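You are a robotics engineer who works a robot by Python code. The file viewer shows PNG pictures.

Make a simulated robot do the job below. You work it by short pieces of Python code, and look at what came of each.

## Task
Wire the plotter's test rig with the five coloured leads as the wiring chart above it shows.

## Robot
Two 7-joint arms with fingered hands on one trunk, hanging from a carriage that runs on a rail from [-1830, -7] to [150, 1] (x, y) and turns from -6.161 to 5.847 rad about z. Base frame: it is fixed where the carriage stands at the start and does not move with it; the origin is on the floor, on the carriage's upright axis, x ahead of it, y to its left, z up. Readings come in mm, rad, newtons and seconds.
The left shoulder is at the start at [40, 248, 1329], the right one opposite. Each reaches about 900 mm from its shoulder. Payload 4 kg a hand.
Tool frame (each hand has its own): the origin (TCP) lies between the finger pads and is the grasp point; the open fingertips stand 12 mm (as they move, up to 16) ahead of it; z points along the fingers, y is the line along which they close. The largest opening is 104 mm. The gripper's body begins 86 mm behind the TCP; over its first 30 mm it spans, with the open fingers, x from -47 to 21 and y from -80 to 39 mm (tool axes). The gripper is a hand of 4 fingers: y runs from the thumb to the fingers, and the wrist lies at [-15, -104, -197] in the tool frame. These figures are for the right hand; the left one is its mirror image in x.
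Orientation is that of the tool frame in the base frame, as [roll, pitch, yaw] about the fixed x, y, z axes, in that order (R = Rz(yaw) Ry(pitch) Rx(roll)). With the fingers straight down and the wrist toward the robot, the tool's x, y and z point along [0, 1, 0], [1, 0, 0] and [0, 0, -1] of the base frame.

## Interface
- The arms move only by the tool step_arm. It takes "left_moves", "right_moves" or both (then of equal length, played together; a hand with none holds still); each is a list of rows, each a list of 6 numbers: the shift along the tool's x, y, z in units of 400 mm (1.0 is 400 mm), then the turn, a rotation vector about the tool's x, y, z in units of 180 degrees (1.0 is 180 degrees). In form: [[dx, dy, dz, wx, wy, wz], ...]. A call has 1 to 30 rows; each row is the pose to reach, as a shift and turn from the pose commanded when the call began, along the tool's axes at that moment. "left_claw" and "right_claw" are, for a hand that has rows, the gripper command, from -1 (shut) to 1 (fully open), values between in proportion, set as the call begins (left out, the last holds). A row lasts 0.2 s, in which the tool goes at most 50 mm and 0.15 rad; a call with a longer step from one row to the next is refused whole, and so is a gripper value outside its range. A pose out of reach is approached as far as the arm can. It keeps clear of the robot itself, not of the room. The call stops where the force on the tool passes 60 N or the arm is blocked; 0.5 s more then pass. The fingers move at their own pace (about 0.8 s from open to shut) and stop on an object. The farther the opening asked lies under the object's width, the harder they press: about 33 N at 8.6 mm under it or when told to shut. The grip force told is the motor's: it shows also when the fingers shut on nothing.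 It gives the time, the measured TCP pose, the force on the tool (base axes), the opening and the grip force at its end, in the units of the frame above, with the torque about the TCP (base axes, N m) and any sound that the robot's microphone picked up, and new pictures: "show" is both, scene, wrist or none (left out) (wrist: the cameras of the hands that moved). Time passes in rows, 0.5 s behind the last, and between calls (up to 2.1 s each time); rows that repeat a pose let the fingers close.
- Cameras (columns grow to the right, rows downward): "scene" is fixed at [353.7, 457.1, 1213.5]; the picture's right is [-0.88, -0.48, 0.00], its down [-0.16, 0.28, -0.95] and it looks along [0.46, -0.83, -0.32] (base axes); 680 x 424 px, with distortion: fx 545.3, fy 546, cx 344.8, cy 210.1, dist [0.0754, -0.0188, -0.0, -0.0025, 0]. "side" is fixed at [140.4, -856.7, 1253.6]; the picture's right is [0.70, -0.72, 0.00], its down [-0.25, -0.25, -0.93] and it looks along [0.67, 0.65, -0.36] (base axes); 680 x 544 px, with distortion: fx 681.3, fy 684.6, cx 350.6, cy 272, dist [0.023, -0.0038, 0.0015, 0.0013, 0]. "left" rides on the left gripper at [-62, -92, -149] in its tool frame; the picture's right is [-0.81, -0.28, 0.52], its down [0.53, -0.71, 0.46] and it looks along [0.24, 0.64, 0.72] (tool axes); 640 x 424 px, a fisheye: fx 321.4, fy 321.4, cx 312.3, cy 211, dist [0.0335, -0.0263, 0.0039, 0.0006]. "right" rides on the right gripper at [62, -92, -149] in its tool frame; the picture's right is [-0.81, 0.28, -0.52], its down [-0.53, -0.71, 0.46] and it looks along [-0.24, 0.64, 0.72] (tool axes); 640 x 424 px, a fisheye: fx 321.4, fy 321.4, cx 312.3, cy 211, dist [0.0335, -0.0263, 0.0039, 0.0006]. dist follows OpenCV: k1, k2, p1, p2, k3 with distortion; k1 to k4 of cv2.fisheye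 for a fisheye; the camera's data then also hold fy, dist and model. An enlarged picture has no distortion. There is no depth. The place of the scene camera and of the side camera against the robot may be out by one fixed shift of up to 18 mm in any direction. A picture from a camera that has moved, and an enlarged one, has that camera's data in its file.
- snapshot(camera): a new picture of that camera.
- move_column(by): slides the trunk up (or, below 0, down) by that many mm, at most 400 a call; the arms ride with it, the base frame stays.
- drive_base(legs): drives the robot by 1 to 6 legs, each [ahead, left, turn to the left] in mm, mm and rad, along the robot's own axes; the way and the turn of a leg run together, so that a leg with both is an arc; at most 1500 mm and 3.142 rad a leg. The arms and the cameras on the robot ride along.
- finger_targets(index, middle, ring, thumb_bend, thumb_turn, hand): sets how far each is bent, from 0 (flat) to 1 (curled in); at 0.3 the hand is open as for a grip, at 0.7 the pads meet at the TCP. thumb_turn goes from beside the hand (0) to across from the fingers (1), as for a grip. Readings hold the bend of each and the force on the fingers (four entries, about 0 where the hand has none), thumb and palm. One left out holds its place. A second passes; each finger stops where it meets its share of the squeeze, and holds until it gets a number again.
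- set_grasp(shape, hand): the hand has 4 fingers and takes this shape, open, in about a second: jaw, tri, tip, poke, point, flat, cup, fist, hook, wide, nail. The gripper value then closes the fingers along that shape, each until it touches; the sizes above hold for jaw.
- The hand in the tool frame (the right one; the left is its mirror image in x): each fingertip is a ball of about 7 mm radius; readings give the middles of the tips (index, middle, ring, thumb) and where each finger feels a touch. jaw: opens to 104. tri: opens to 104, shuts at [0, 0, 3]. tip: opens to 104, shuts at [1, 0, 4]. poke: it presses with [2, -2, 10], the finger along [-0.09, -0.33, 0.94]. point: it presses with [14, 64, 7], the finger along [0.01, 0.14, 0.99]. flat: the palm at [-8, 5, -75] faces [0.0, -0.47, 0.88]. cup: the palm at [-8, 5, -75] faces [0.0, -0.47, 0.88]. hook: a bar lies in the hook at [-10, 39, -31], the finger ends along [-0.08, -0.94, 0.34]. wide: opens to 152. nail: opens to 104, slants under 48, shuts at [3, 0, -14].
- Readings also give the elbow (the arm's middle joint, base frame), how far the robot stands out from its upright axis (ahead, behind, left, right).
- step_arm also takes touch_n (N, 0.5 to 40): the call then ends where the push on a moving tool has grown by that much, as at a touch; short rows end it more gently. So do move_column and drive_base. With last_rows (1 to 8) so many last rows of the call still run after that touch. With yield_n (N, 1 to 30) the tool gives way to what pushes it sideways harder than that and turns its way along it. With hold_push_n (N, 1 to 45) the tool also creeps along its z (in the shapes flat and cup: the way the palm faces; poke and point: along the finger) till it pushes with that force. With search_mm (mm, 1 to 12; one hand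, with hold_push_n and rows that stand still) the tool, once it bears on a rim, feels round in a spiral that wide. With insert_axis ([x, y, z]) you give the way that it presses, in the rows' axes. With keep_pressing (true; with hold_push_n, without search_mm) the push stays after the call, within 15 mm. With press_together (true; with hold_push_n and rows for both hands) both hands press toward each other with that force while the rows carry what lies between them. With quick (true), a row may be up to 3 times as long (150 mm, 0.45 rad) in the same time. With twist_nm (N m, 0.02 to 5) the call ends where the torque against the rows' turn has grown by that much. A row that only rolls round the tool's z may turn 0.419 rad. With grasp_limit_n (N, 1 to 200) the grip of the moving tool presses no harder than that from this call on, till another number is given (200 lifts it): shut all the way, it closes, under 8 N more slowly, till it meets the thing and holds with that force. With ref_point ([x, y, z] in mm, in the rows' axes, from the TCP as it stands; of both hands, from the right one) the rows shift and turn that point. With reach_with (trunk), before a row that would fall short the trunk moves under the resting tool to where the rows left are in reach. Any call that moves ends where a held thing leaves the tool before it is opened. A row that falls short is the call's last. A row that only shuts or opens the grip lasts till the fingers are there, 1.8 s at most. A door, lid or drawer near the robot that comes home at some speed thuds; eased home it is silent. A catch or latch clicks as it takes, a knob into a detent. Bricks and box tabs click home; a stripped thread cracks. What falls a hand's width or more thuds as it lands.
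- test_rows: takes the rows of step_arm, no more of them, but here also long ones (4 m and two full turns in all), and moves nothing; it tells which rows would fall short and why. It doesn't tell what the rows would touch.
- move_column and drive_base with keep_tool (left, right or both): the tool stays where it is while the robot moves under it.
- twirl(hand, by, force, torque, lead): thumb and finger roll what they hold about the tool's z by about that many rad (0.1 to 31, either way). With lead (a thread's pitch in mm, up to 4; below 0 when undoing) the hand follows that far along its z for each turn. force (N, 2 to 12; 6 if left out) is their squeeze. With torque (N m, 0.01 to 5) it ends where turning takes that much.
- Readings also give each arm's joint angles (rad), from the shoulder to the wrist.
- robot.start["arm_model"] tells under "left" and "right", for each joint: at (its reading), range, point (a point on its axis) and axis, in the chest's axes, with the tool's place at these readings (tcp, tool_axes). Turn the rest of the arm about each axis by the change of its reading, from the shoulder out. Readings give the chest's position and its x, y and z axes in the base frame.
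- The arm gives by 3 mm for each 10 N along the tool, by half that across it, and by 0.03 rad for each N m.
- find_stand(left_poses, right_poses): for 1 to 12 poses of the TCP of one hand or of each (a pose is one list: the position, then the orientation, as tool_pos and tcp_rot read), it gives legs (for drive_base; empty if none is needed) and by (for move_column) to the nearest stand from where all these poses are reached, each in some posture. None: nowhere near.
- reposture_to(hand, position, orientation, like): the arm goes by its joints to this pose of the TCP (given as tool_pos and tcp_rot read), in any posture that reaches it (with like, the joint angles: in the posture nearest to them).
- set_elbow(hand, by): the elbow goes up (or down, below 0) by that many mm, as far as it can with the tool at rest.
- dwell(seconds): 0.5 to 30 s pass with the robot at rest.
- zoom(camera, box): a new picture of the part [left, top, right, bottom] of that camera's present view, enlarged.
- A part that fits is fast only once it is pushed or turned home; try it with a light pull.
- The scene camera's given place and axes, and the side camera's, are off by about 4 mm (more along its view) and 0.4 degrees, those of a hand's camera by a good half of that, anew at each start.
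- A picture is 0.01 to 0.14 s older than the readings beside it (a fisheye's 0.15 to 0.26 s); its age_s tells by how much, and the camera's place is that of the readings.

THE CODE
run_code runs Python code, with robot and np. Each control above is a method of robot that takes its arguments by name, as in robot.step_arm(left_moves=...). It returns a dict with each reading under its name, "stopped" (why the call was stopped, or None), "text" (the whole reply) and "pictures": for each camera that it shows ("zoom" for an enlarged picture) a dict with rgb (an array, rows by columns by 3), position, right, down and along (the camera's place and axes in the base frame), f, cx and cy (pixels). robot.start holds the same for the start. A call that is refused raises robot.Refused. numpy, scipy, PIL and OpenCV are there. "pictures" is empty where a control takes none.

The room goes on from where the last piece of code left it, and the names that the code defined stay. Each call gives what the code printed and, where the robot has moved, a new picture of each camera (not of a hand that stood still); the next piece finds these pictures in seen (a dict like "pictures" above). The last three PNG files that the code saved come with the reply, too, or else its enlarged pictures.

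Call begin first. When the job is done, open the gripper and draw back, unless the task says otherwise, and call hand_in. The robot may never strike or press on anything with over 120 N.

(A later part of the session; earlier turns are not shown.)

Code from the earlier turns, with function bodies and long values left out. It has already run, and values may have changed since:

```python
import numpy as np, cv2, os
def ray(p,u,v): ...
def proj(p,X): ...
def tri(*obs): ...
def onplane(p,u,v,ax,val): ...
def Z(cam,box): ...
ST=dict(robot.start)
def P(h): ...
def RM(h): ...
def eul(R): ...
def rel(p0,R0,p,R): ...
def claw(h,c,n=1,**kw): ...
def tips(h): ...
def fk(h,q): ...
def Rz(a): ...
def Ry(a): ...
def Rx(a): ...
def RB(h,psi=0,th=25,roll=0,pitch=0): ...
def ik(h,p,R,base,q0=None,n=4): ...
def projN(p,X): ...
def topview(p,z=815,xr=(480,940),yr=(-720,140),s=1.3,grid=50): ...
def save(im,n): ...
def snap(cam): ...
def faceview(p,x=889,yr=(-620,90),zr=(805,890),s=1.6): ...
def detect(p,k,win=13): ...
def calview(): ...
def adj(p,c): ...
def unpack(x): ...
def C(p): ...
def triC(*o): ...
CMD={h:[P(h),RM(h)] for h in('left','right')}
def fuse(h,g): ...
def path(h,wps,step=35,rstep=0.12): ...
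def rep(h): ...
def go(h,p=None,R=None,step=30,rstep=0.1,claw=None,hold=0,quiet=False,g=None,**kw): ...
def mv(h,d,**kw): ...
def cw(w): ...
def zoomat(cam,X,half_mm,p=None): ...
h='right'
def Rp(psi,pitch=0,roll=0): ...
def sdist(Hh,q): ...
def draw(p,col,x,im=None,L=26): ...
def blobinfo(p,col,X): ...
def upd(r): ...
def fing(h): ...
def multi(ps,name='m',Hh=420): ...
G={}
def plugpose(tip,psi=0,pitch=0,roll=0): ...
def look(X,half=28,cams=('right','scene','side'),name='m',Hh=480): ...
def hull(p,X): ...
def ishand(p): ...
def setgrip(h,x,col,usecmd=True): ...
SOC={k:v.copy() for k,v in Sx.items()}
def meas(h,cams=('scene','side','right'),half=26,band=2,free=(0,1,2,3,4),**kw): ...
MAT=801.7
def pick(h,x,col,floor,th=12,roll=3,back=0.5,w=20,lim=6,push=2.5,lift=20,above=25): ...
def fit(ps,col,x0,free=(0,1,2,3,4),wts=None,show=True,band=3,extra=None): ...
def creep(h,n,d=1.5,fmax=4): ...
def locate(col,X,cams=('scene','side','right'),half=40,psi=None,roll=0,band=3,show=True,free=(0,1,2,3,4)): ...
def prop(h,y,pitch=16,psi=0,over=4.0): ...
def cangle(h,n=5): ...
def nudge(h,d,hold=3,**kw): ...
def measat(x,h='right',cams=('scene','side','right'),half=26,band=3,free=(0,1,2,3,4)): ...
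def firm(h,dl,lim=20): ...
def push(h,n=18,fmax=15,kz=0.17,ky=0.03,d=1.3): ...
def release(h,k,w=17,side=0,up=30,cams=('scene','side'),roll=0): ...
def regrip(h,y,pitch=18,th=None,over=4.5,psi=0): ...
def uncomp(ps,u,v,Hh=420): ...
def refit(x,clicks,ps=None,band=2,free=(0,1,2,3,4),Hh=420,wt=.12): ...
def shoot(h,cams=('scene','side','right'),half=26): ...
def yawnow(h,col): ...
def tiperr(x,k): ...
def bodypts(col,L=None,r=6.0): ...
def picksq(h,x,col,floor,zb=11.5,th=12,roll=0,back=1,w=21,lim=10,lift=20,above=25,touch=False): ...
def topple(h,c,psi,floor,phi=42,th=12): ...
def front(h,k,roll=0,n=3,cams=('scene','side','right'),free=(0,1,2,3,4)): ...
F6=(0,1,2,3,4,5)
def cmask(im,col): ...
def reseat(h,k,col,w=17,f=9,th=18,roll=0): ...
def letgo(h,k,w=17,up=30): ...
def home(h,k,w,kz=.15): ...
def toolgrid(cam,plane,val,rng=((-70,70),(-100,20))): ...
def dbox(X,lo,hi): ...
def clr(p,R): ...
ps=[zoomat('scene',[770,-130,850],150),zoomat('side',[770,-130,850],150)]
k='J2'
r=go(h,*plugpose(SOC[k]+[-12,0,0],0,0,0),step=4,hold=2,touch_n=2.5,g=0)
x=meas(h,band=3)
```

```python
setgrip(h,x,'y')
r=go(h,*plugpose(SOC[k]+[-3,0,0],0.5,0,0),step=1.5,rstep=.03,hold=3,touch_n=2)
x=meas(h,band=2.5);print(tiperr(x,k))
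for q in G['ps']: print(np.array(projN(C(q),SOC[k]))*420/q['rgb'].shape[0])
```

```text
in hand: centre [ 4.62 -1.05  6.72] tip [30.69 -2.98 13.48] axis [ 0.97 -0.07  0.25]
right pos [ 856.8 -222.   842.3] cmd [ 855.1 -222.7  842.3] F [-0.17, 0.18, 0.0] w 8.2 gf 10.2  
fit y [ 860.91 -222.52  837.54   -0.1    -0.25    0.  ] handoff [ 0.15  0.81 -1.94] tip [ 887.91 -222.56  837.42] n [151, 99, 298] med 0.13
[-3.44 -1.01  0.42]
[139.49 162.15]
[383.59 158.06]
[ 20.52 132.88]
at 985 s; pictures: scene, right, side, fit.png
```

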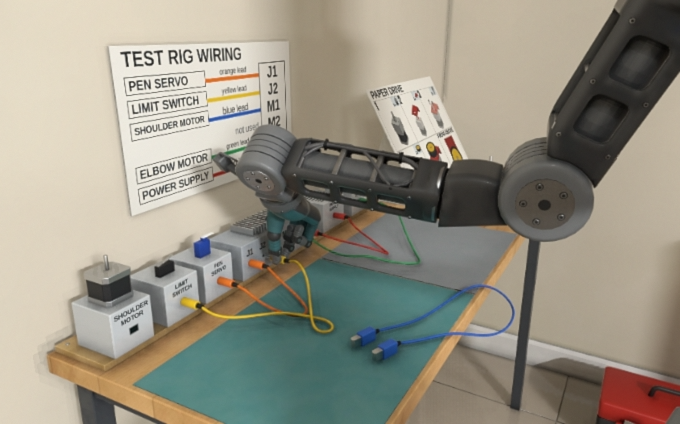

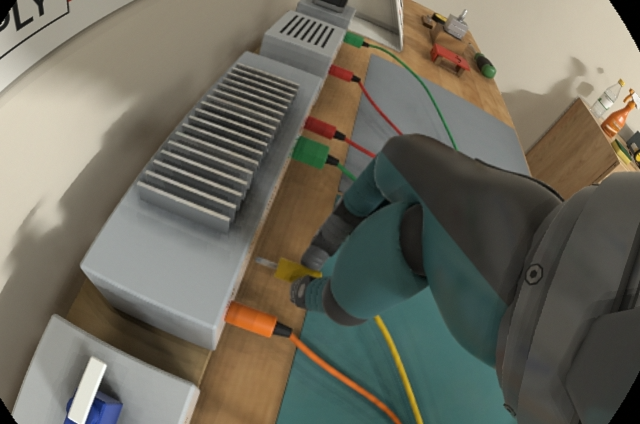

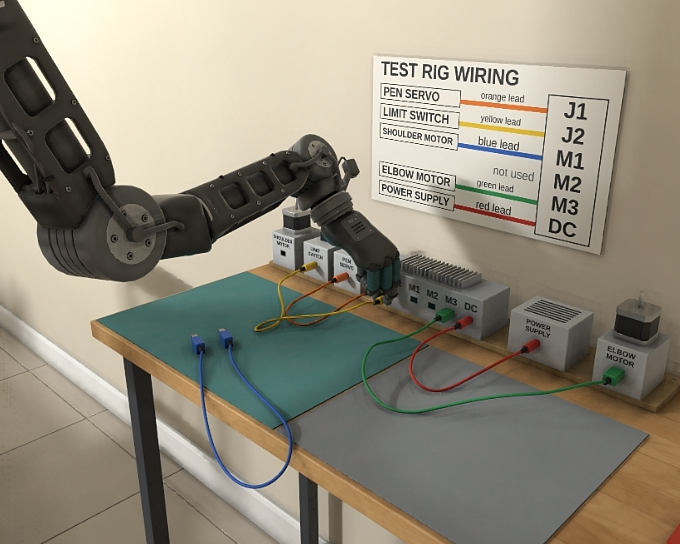

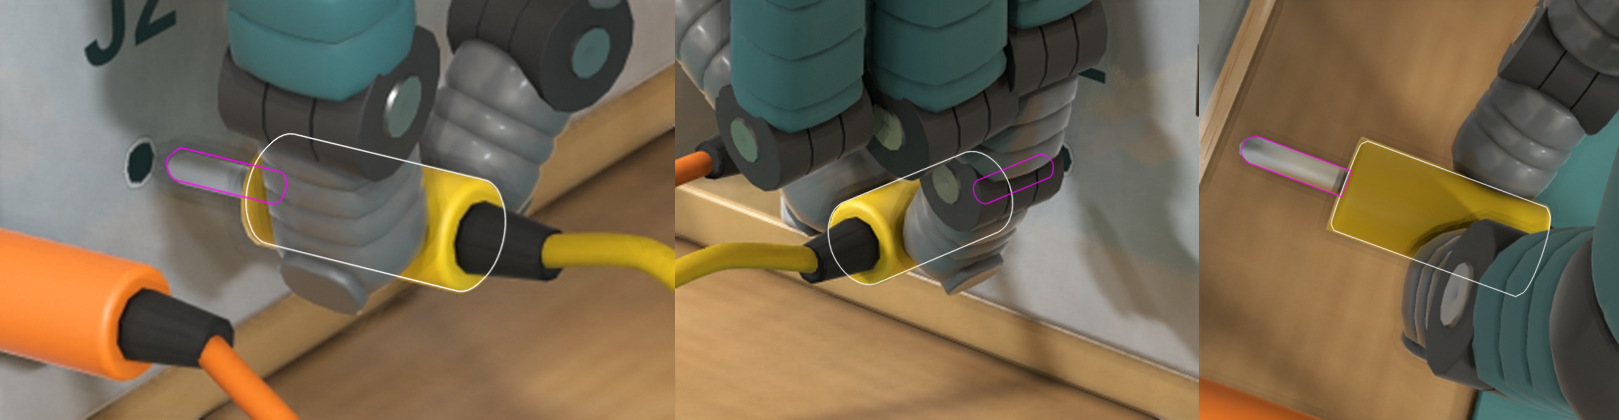

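```python
nudge(h,[1.5,0.9,-0.3])
setgrip(h,x+[1.5,.9,-.3,0,0,0],'y')
x=meas(h,band=2);e=tiperr(x,k);print(e)
nudge(h,[0,-e[1]*.7,-e[2]*.7])
G['zc']=0;print(push(h,7,1.8,d=.9));cangle(h,2)
x=meas(h,band=2.5);print(tiperr(x,k))
```

```text
[ 856.6 -221.8  842. ] [ 858.8 -220.5  842.5] [-0.09  0.1   0.34] 7.8 7.5  
in hand: centre [ 4.38 -0.32  6.07] tip [30.44 -1.96 12.94] axis [ 0.97 -0.06  0.25]
fit y [ 862.4  -221.92  836.89    0.43   -1.01    0.  ] handoff [ 0.09  0.81 -2.18] tip [ 889.4  -221.71  836.41] n [147, 97, 292] med 0.11
[-1.95 -0.16 -0.59]
  [ 856.6 -221.7  842.4] [ 858.7 -220.6  842.4] [-0.22 -0.09 -0.46] 7.8 7.4  
  [ 857.5 -221.7  842.4] [ 858.1 -220.1  844.2] [-0.1   0.47 -0.02] 7.8 7.6  
  [ 858.4 -221.6  842.4] [ 860.  -220.6  842.9] [ 0.03 -0.11 -0.25] 7.8 7.5  
  [ 859.3 -221.6  842.4] [ 859.9 -220.7  842.9] [-0.28  0.39  0.09] 7.8 7.5  
  [ 860.2 -221.6  842.5] [ 860.3 -221.3  844.3] [-0.34  0.37 -0.35] 7.7 7.8  
  [ 861.1 -221.6  842.5] [ 862.5 -220.7  841.9] [-0.34 -0.11 -0.15] 7.7 7.7  
  [ 862.  -221.6  842.5] [ 862.5 -220.6  842. ] [-1.12  0.1   0.32] 7.7 7.9  
  [ 862.9 -221.6  842.6] [ 862.7 -220.2  841.9] [-1.65 -0.31  0.42] 7.7 7.9  
n
 touch [[0.1, 6.0, 5.0], [0.2, -4.5, 3.9]] tips [[1.4, 9.8, 3.9], [-0.2, -9.9, 2.3]] ang [16. 17.] w 7.7 N 8.0
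fit y [ 867.43 -221.36  837.01   -0.74   -0.55    0.  ] handoff [ 0.2   1.   -1.39] tip [ 894.43 -221.71  836.75] n [157, 100, 288] med 0.11
[ 3.08 -0.16 -0.25]
at 994 s; pictures: scene, right, side, fit.png
```

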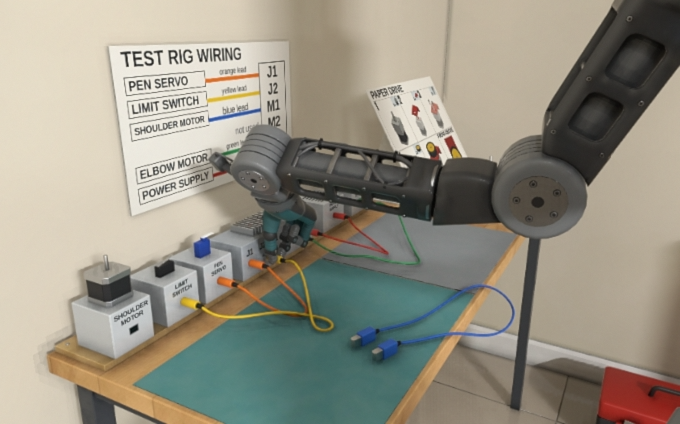

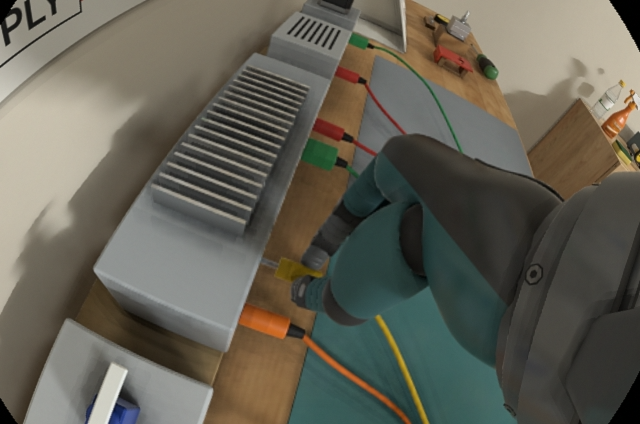

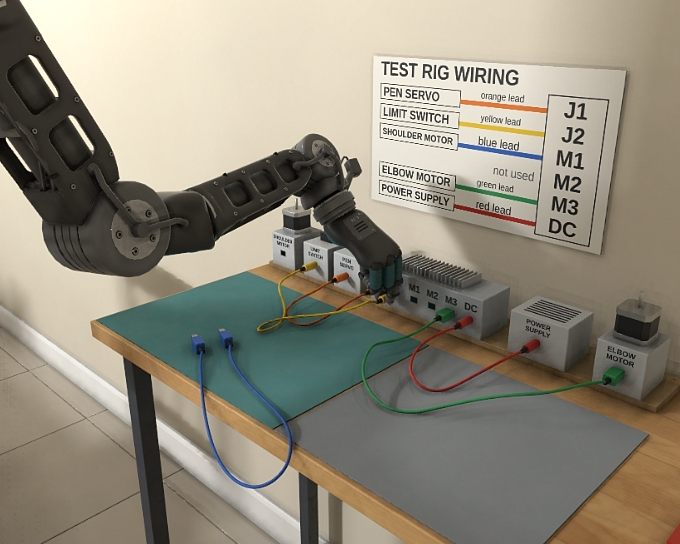

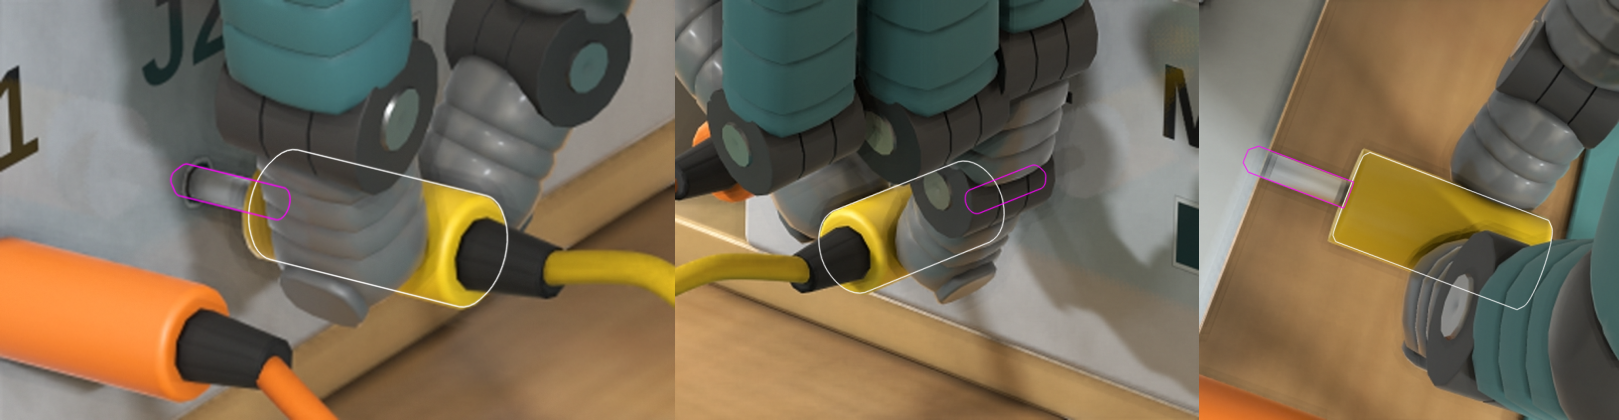

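```python
print(push(h,7,5,d=1.0,kz=.17));cangle(h,3)
x=meas(h,band=2.5);print(tiperr(x,k))
```

```text
[ 863.9 -221.6  842.6] [ 863.8 -220.8  842.1] [-2.75 -0.45 -0.04] 7.7 8.0  
  [ 864.9 -221.6  842.9] [ 864.4 -220.1  842.7] [-3.71 -0.46  0.13] 7.7 8.1  
  [ 865.9 -221.5  843.1] [ 864.8 -220.2  843. ] [-3.79 -0.65  0.11] 7.7 8.1  
  [ 866.9 -221.5  843.1] [ 865.5 -220.8  843.1] [-4.39 -0.49  0.6 ] 7.7 8.1  
  [ 867.9 -221.5  843.2] [ 867.5 -221.3  842.6] [-3.07 -0.57  0.  ] 7.7 8.1  
  [ 868.9 -221.5  843.2] [ 867.6 -220.5  843.2] [-4.19 -0.12 -0.17] 7.7 8.1  
  [ 869.9 -221.5  843.2] [ 868.7 -220.9  842.7] [-5.79 -0.47  0.44] 7.7 8.0  
force
 touch [[0.1, 5.8, 4.8], [-0.2, -5.2, 4.3]] tips [[1.4, 10.9, 4.2], [0.2, -10.1, 1.9]] ang [ 7. 26.] w 7.7 N 8.1
fit y [ 872.42 -221.38  836.95   -0.83   -0.29    0.  ] handoff [-0.66  0.78 -2.3 ] tip [ 899.41 -221.77  836.81] n [150, 100, 281] med 0.11
[ 8.06 -0.22 -0.19]
at 1002 s; pictures: scene, right, side, fit.png
```

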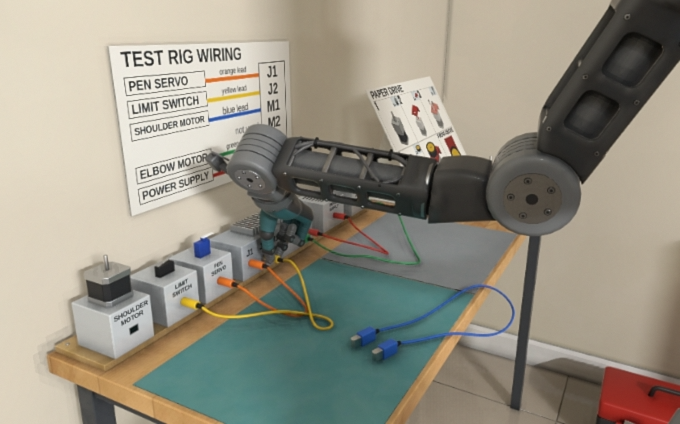

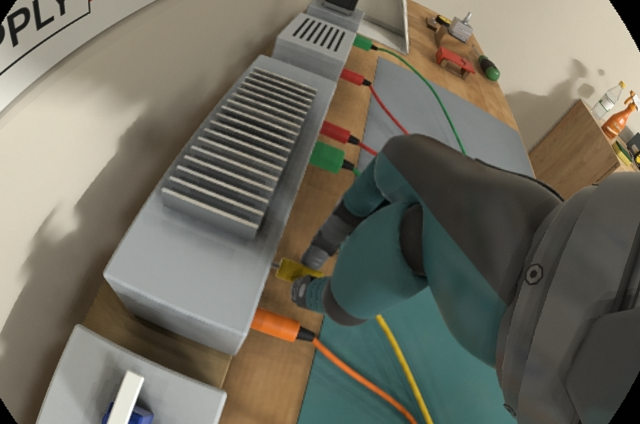

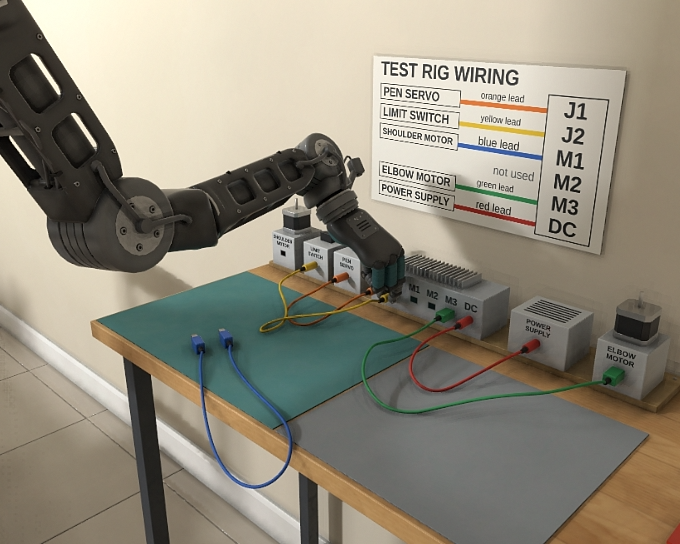

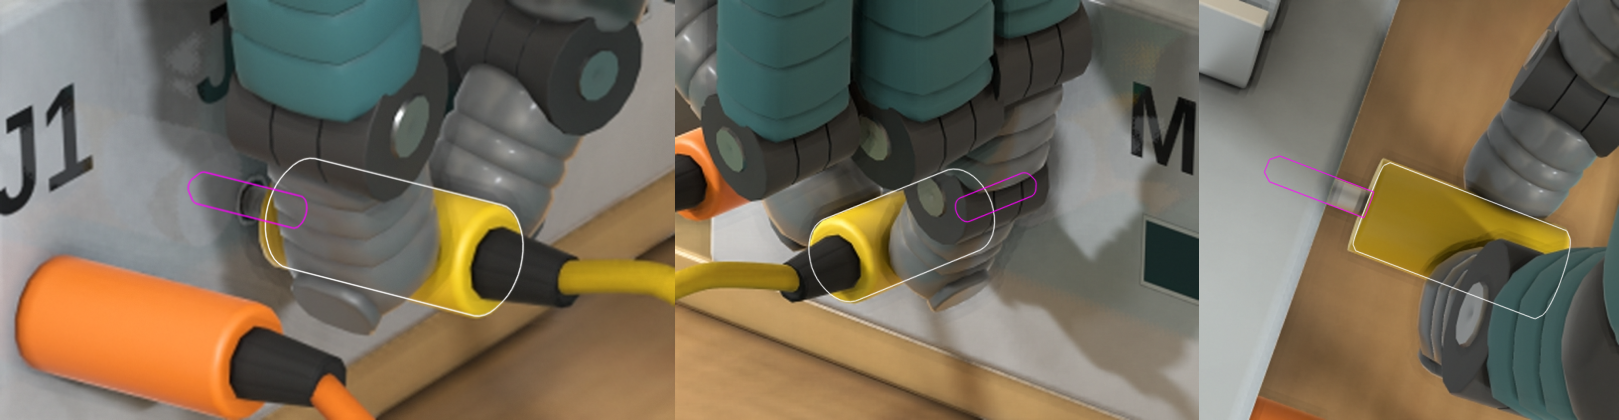

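```python
nudge(h,[-2.2,0,-.7]);claw(h,cw(15),5);fing(h)
nudge(h,[0.3,0,-2.0]);go(h,claw=-1,hold=6,grasp_limit_n=12,quiet=True);cangle(h,3)
G['zc']=0;G['c']=G['c']+[0,0,-2];G['tip']=G['tip']+[0,0,-2]
print(home(h,k,16,kz=.17))
```

```text
[ 867.7 -221.5  842.5] [ 868.2 -220.8  842.8] [-3.8   0.22  0.02] 7.7 8.0  
 tips [[0.7, 15.2, 4.2], [0.0, -16.8, 3.5]] touch None [0.0, 0.0, 0.0, 0.0, 0.1, 0.0] [0.63, 0.93, 0.95, 0.63, 1.0]
  [ 868.  -221.5  840.5] [ 869.2 -221.   840.9] [-0.33  0.38  0.05] 17.6 0.1  
 touch [[0.7, 5.0, 5.0], [-0.2, -7.4, 3.8]] tips [[0.7, 8.3, 4.4], [-0.1, -11.9, 2.1]] ang [11. 21.] w 8.4 N 10.9
  [ 869.3 -221.5  840.5] [ 868.9 -221.   841.2] [-3.87 -0.76  1.27] 5.9 17.7  
  [ 870.6 -221.4  841.1] [ 868.9 -220.8  841.2] [-5.43 -0.8   1.31] 5.7 18.0  
  [ 871.9 -221.4  841.4] [ 868.8 -221.5  841.1] [-5.96 -1.17  1.66] 5.7 18.1  
  [ 873.2 -221.3  841.5] [ 868.8 -221.6  839.7] [-8.84 -0.46  2.61] 5.6 18.6  
  [ 874.5 -221.3  842. ] [ 869.  -221.5  840. ] [-9.99 -0.98  2.14] 5.3 18.6  
  [ 875.8 -221.2  842.2] [ 869.8 -221.2  841. ] [-12.14  -0.8    2.93] 5.0 18.6  
  [ 877.1 -221.2  842.5] [ 870.1 -221.   841.1] [-14.36  -0.95   3.16] 4.9 19.1  
  [ 878.4 -221.1  842.9] [ 871.4 -221.   840.8] [-16.23  -0.95   4.22] 5.7 19.8  
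force
 tips [[0.7, 8.8, 3.7], [0.0, -10.4, 1.2]] touch [[0.9, 6.1, 4.9], None, None, [-0.1, -5.3, 4.4]] [19.8, 0.1, 0.1, 0.1, 18.2, 0.0] [0.67, 1.0, 1.0, 0.66, 1.0]
force
at 1019 s; pictures: scene, right, side, fit.png
```

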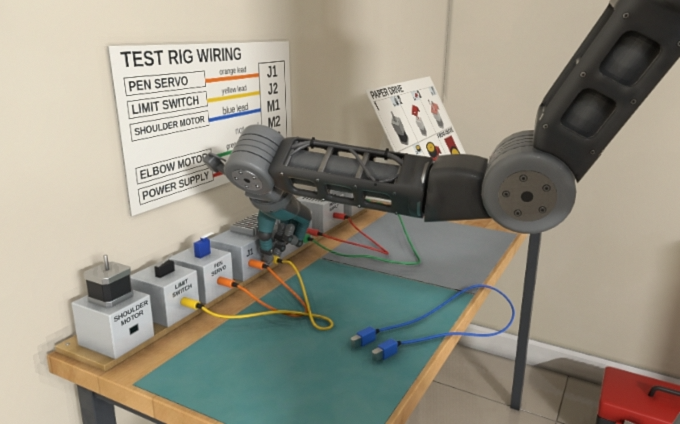

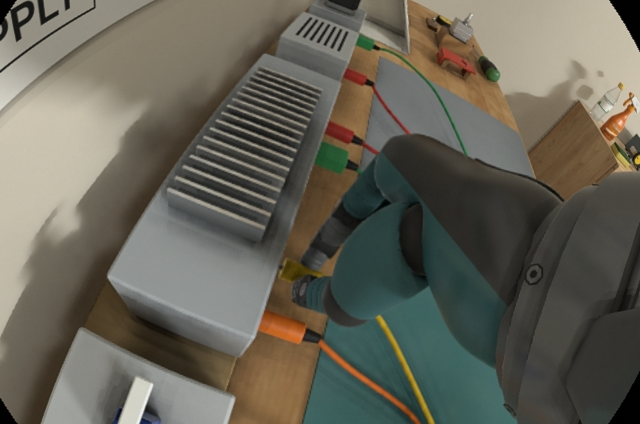

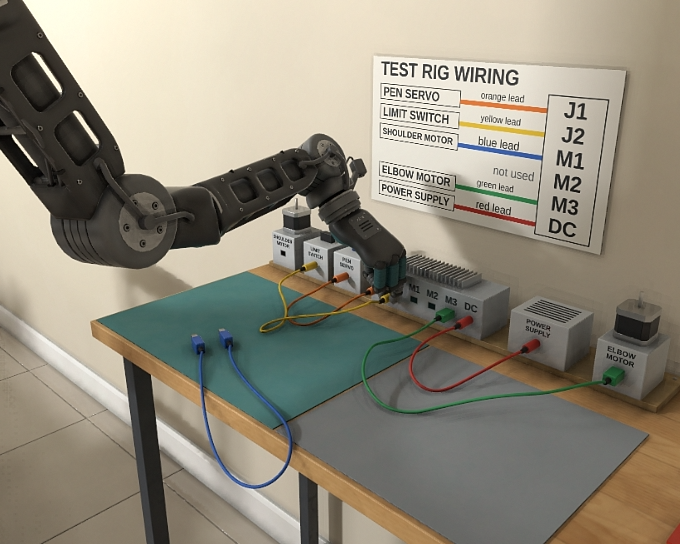

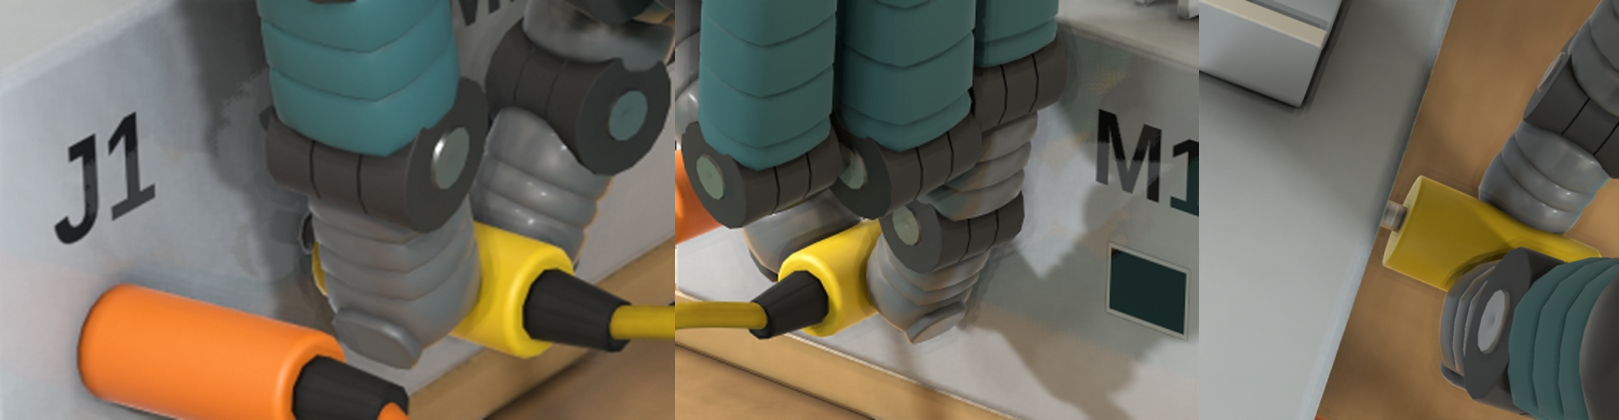

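```python
for i in range(6):
    r,F=nudge(h,[-.2 if i==0 else 0,-.15,.7],hold=3)
    if 'snap' in ST['_snd'] or 'click' in ST['_snd'] or F[2]<.6:break
fing(h)
x=measat(np.r_[SOC[k]+[-15,0,-1],0,2,0],band=3);print(tiperr(x,k))
```

```text
[ 878.2 -221.2  843.6] [ 871.9 -220.8  841.3] [-13.57  -1.21   2.07] 5.7 19.3  
  [ 878.2 -221.4  844.3] [ 873.3 -220.7  842. ] [-12.9   -0.87   1.54] 5.7 18.9  
  [ 878.2 -221.5  845. ] [ 874.  -219.8  843.2] [-10.71  -1.45  -0.41] 5.7 18.5  
 tips [[0.9, 9.2, 4.4], [1.1, -9.9, 2.2]] touch [[0.6, 5.9, 4.1], None, None, [-0.6, -5.7, 4.5]] [18.5, 0.1, 0.0, 0.0, 16.1, 0.0] [0.67, 1.0, 1.0, 0.66, 1.0]
fit y [ 875.94 -220.77  837.59   -2.24   -1.11    0.  ] handoff [-0.51  1.46  0.71] tip [ 902.92 -221.82  837.07] n [146, 102, 248] med 0.1
[11.57 -0.27  0.07]
at 1021 s; pictures: scene, side, fit.png
```

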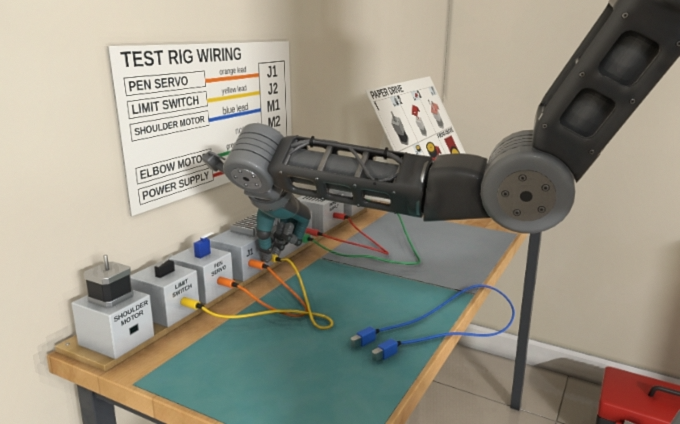

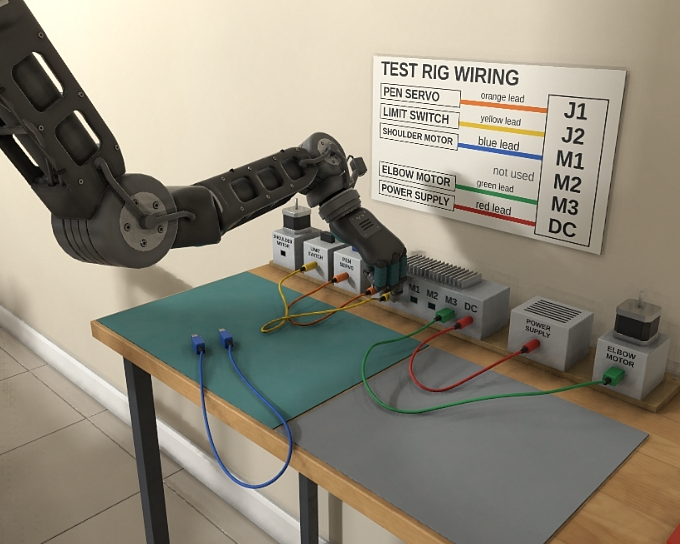

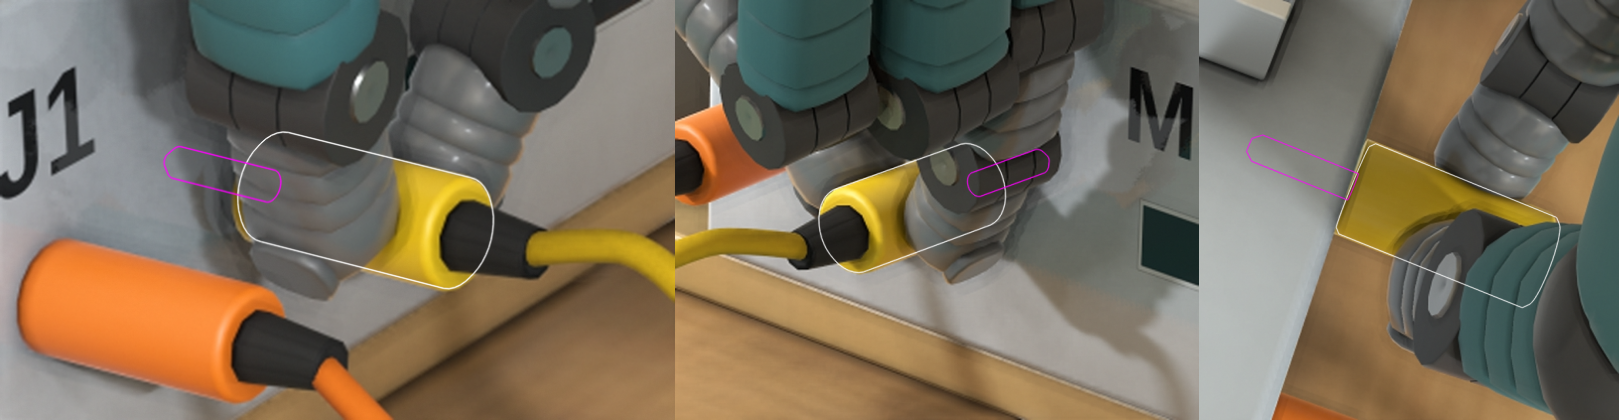

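```python
nudge(h,[0,-.3,0]);G['zc']=10.7*.15
res_=push(h,8,15,kz=.15,d=1.1);print(res_);fing(h)
if res_=='snap':
    print(push(h,5,11.5,kz=.15,d=1.1));letgo(h,k,16)
else: shoot(h)
```

```text
[ 878.2 -221.8  845. ] [ 874.1 -219.9  843.3] [-10.02  -1.02   0.2 ] 5.7 18.3  
  [ 879.3 -221.8  845. ] [ 874.3 -219.7  843. ] [-10.07  -1.25  -0.27] 5.7 18.4  heard: snap
snap
 tips [[0.9, 9.2, 4.4], [1.1, -9.9, 2.2]] touch [[0.8, 6.2, 5.1], None, None, [-0.3, -5.6, 2.8]] [18.4, 0.1, 0.1, 0.1, 16.2, 0.0] [0.67, 1.0, 1.0, 0.66, 1.0]
  [ 880.4 -221.8  845. ] [ 874.8 -219.9  842.8] [-10.22  -1.03  -0.16] 5.7 18.6  
  [ 881.5 -221.8  845. ] [ 875.7 -220.7  842.1] [-11.49  -1.36   0.6 ] 5.7 18.8  
  [ 882.6 -221.8  845.1] [ 876.2 -221.1  842. ] [-14.18   0.2    2.01] 5.7 18.2  
force
  [ 879.6 -221.8  845.3] [ 875.7 -221.1  842.6] [-8.91 -1.5  -0.56] 5.7 18.0  
  [ 876.6 -222.2  844.8] [ 874.2 -219.4  843.2] [-3.92 -1.56 -1.44] 5.9 19.0  
  [ 875.2 -222.7  843.9] [ 874.  -219.8  843.1] [-2.33 -0.56 -0.52] 6.3 17.6  
 tips [[-0.4, 16.6, 3.7], [-0.6, -15.8, 2.8]] touch None [0.0, 0.1, 0.1, 0.1, 0.0, 0.0] [0.62, 0.93, 0.95, 0.63, 1.0]
right pos [ 824.9 -222.1  904.4] cmd [ 824.9 -222.1  904. ] F [1.0, -0.1, -0.5] w 17.8 gf 0.1  
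fit y [ 878.8  -221.05  837.3    -1.13   -0.2     0.  ] handoff [-1.3  1.  -1.3] tip [ 905.79 -221.59  837.2 ] n [296, 196] med 0.09
gap to face -0.4439825808387923
at 1036 s; pictures: scene, right, side, fit.png
```

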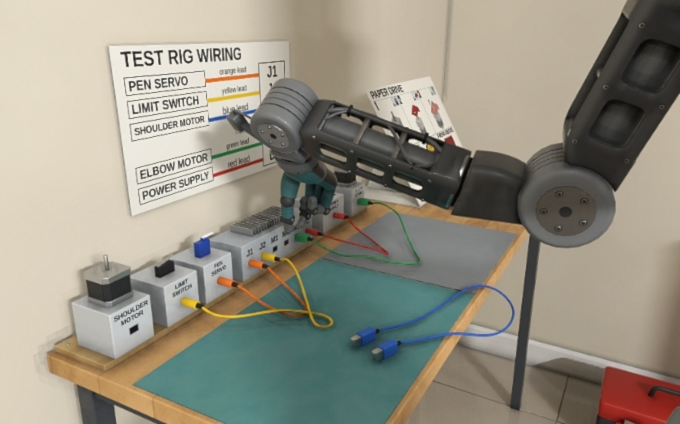

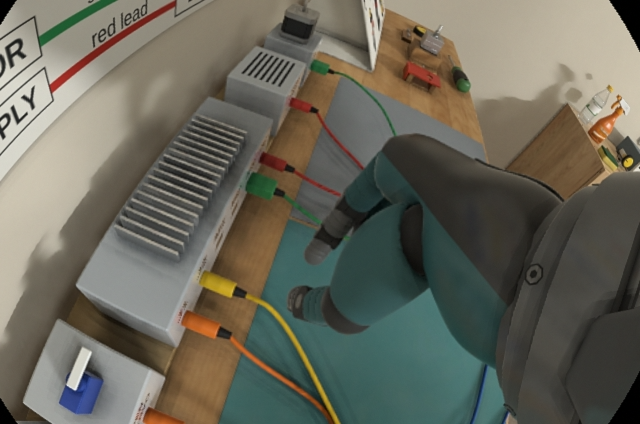

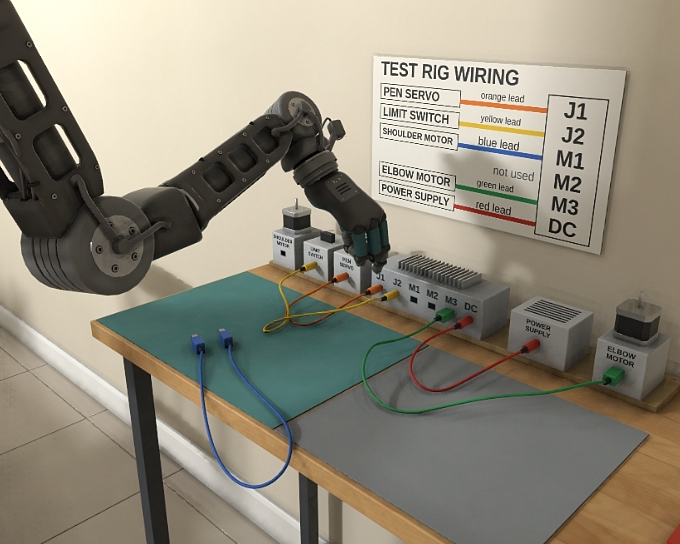

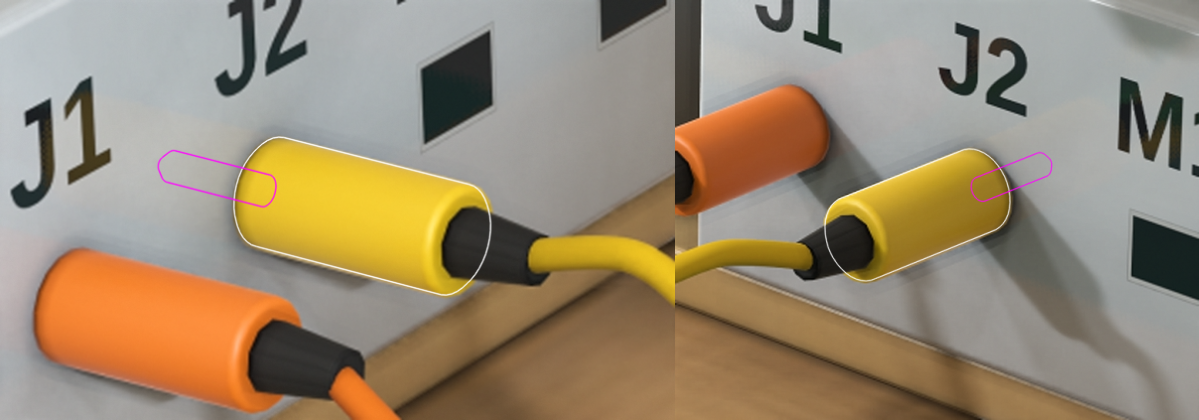

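```python
G['col']='b'
go(h,[760,-180,915],RB(h,20,12,0),claw=cw(21),quiet=True)
go(h,[645,-125,880],RB(h,71,12,0),hold=2);print(ST['right_joint angles'])
F6=F6
xb2=locate('b',[604,-106,811.5],psi=71,roll=90,half=26,free=F6,show=False)
xb1=locate('b',[641,-119,811.5],psi=71,roll=90,half=26,free=F6)
```

```text
right pos [ 645.2 -124.8  879.9] cmd [ 645. -125.  880.] F [0.22, 0.39, 0.09] w 21.8 gf 0.1  
[-0.728, 0.332, 0.225, 2.313, -0.115, -1.145, 1.232]
[[603.2, -108.1, 811.5], [605.2, -100.4, 811.5], [604.0, -105.4, 811.5]]
fit b [ 603.77 -105.24  811.91   70.55   -0.27   92.22] handoff [ 0.57 -0.02 -1.76] tip [612.5  -80.54 811.79] n [320, 326, 403] med 0.08
[[641.2, -121.1, 811.5], [643.1, -113.8, 811.5], [641.8, -118.0, 811.5]]
fit b [ 641.72 -118.18  811.94   70.37   -0.62   91.45] handoff [ 0.31 -0.12 -0.91] tip [650.52 -93.5  811.65] n [317, 337, 352] med 0.09
at 1039 s; pictures: scene, right, side, fit.png
```

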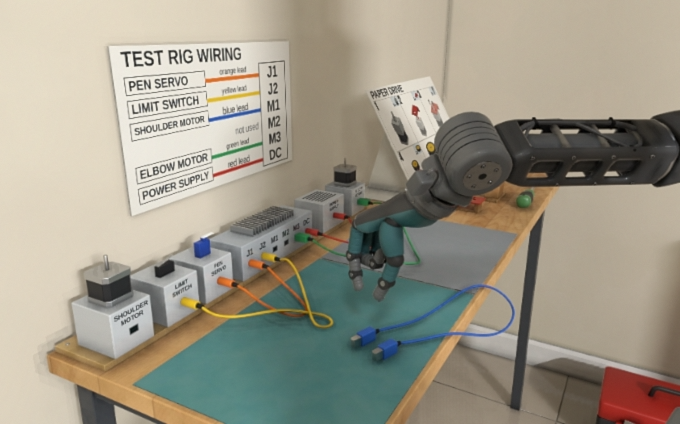

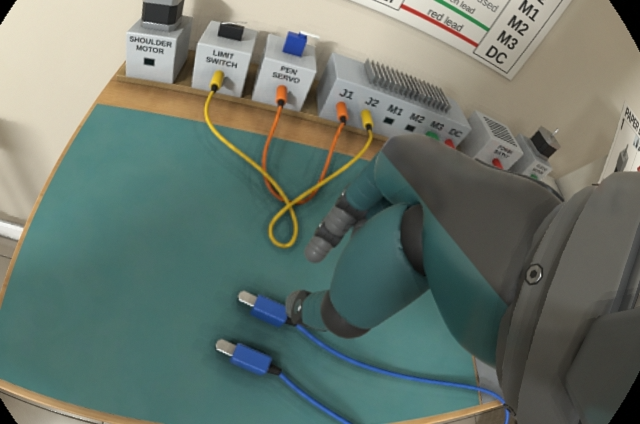

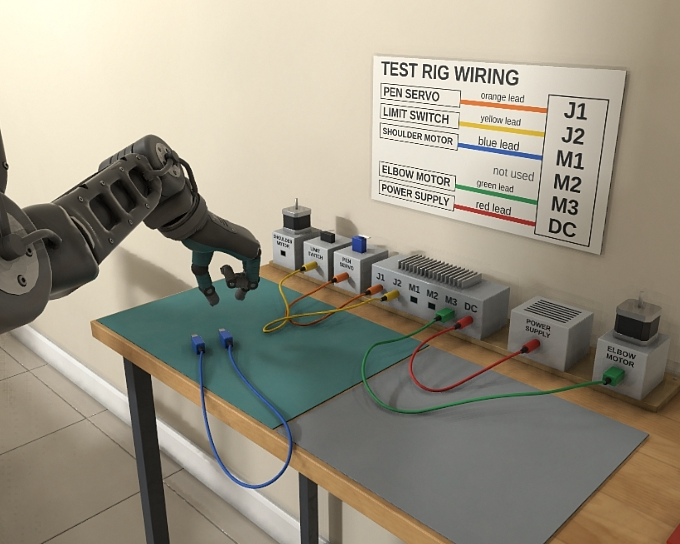

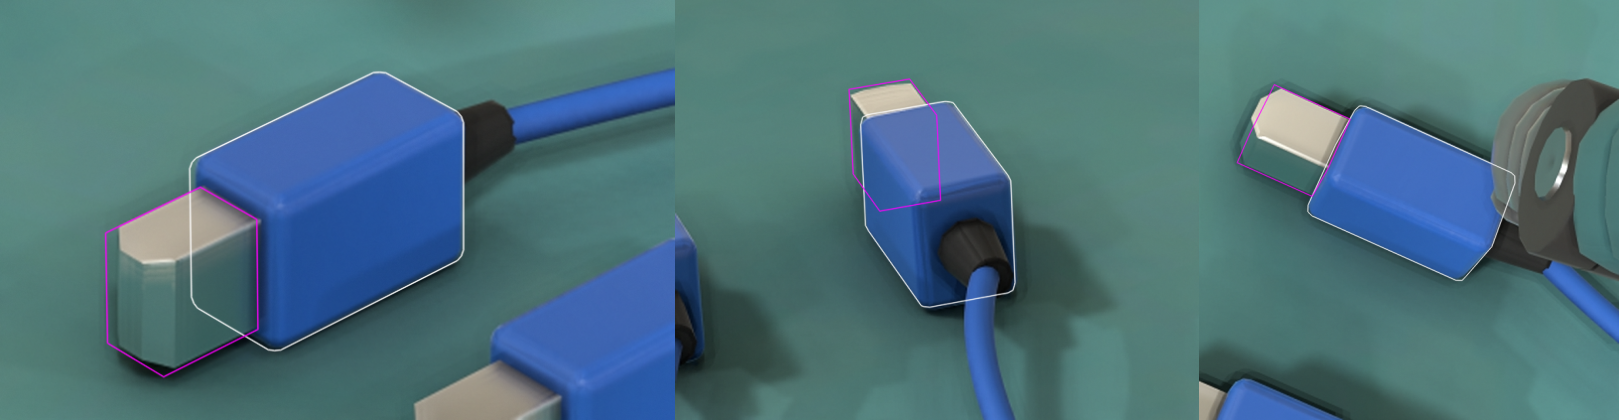

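```python
ok=picksq(h,xb1,'b',MAT,zb=12,lift=18);print(ok)
x=meas(h,band=4,free=F6)
```

```text
right pos [ 643.1 -119.6  816.9] cmd [ 641.2 -119.9  817. ] F [-0.4, -0.2, 0.0] w 21.8 gf 0.1  
 touch [[1.5, 4.8, 3.8], [0.5, -8.1, 2.0]] tips [[0.8, 9.2, 3.8], [0.3, -12.9, 1.9]] ang [-1.  1.] w 9.4 N 9.4
right pos [ 640.4 -119.   834.4] cmd [ 641.2 -119.9  835. ] F [1.2, -0.3, -1.1] w 9.4 gf 10.0  
 tips [[0.8, 9.2, 3.8], [0.3, -12.9, 1.9]] touch [[1.4, 4.5, 4.3], None, None, [0.0, -7.8, 1.9]] [9.3, 0.0, 0.0, 0.0, 9.3, 0.0] [0.68, 1.0, 1.0, 0.65, 1.0]
True
fit b [ 639.35 -117.34  830.29   73.07   -0.21   90.59] handoff [ 2.06  0.25 -0.98] tip [646.98 -92.27 830.19] n [178, 197, 264] med 0.09
at 1048 s; pictures: scene, right, side, fit.png
```

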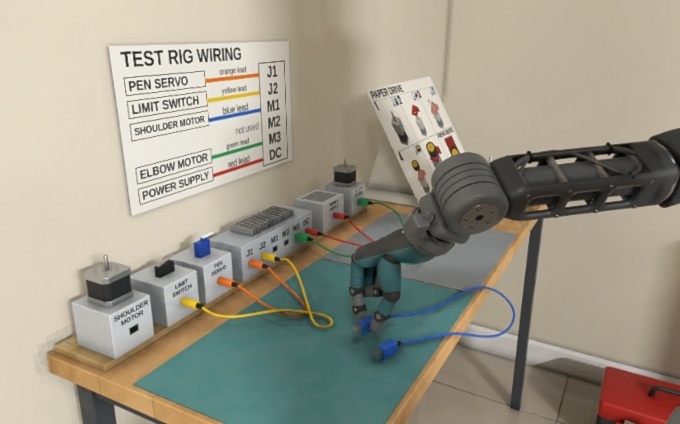

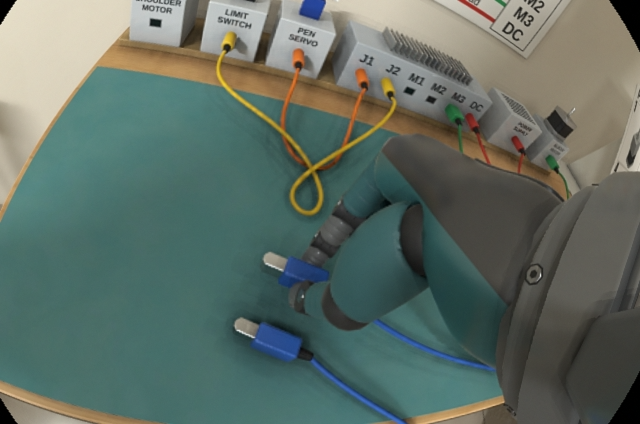

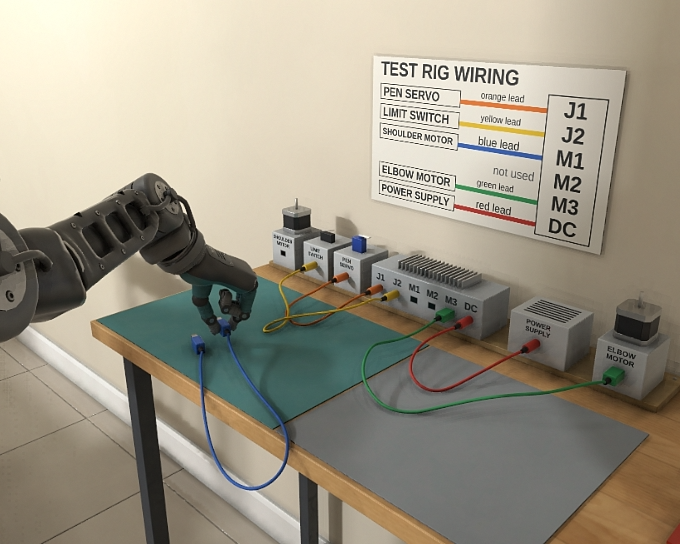

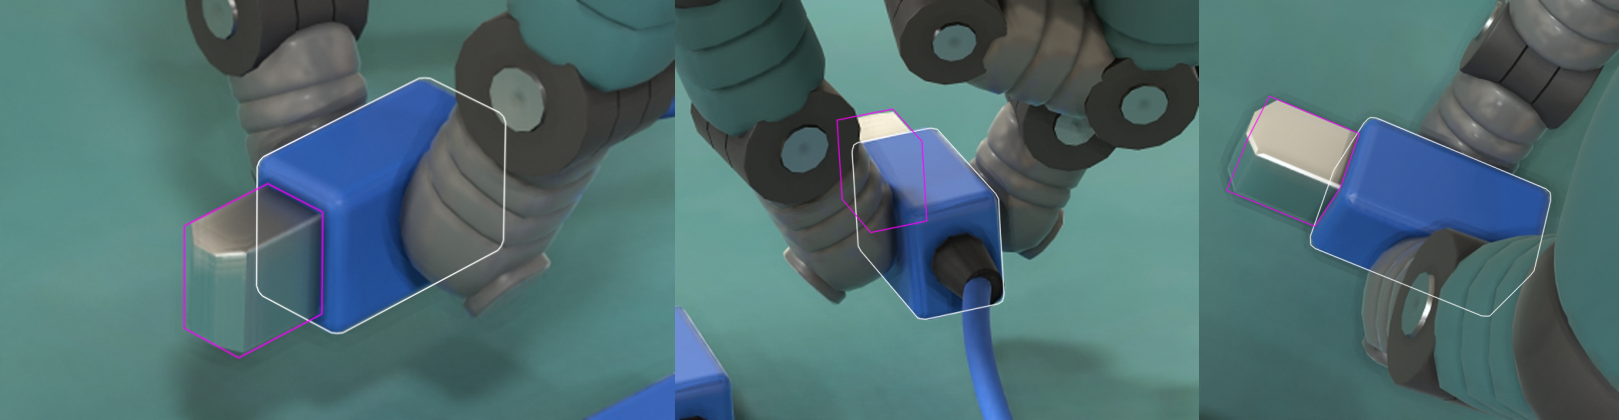

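```python
q=np.array(ST['right_joint angles'])
print(np.round(ik(h,[662,-155,822],RB(h,45,12,42),(144,38,1330),q,1)[1:3],2))
go(h,CMD[h][0]+[15,-25,10],RB(h,55,12,15),step=8,rstep=.07,quiet=True)
c=topple(h,[662,-155],45,MAT);print(c)
go(h,[c[0],c[1],865],RB(h,45,15,1.5),claw=cw(25),grasp_limit_n=200,step=8,hold=2)
xb1=locate('b',[c[0],c[1],809.5],psi=45,roll=0,half=30,free=F6)
```

```text
[0.   0.59]
right pos [ 663.7 -157.1  818.7] cmd [ 663.3 -157.7  818.7] F [-0.6, -0.3, 0.4] w 8.0 gf 10.0 STOP: stopped in row 12 (right hand): the force on the tool changed by as much as was asked; the commanded pose now lies on the row's line, as far along as the tool got 
 tips [[1.2, 9.9, 4.0], [0.4, -12.4, 3.1]] touch [[1.3, 6.4, 3.0], None, None, [-0.1, -7.5, 2.8]] [9.4, 0.1, 0.0, 0.0, 8.8, 0.1] [0.67, 1.0, 1.0, 0.65, 1.0]
right pos [ 665.1 -157.6  820.8] cmd [ 663.3 -157.7  820.5] F [-0.54, 0.07, 0.83] w 16.5 gf 0.1  
right pos [ 672.2 -167.6  821. ] cmd [ 672.5 -166.9  822. ] F [-0.7, 0.1, 2.4] w 15.8 gf 0.0  
[ 664.83 -157.83  818.7 ]
right pos [ 666.3 -156.9  865.1] cmd [ 664.8 -157.8  865. ] F [-0.3, 0.08, 0.28] w 24.2 gf 0.1  
[[657.3, -155.9, 809.5], [662.5, -144.3, 809.5], [658.1, -147.1, 809.5]]
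fit b [ 656.79 -150.62  811.28   53.61    6.21   -0.98] handoff [-0.28 -0.1  -0.86] tip [ 672.24 -129.65  814.12] n [271, 225, 122] med 0.21
at 1064 s; pictures: scene, right, side, fit.png
```

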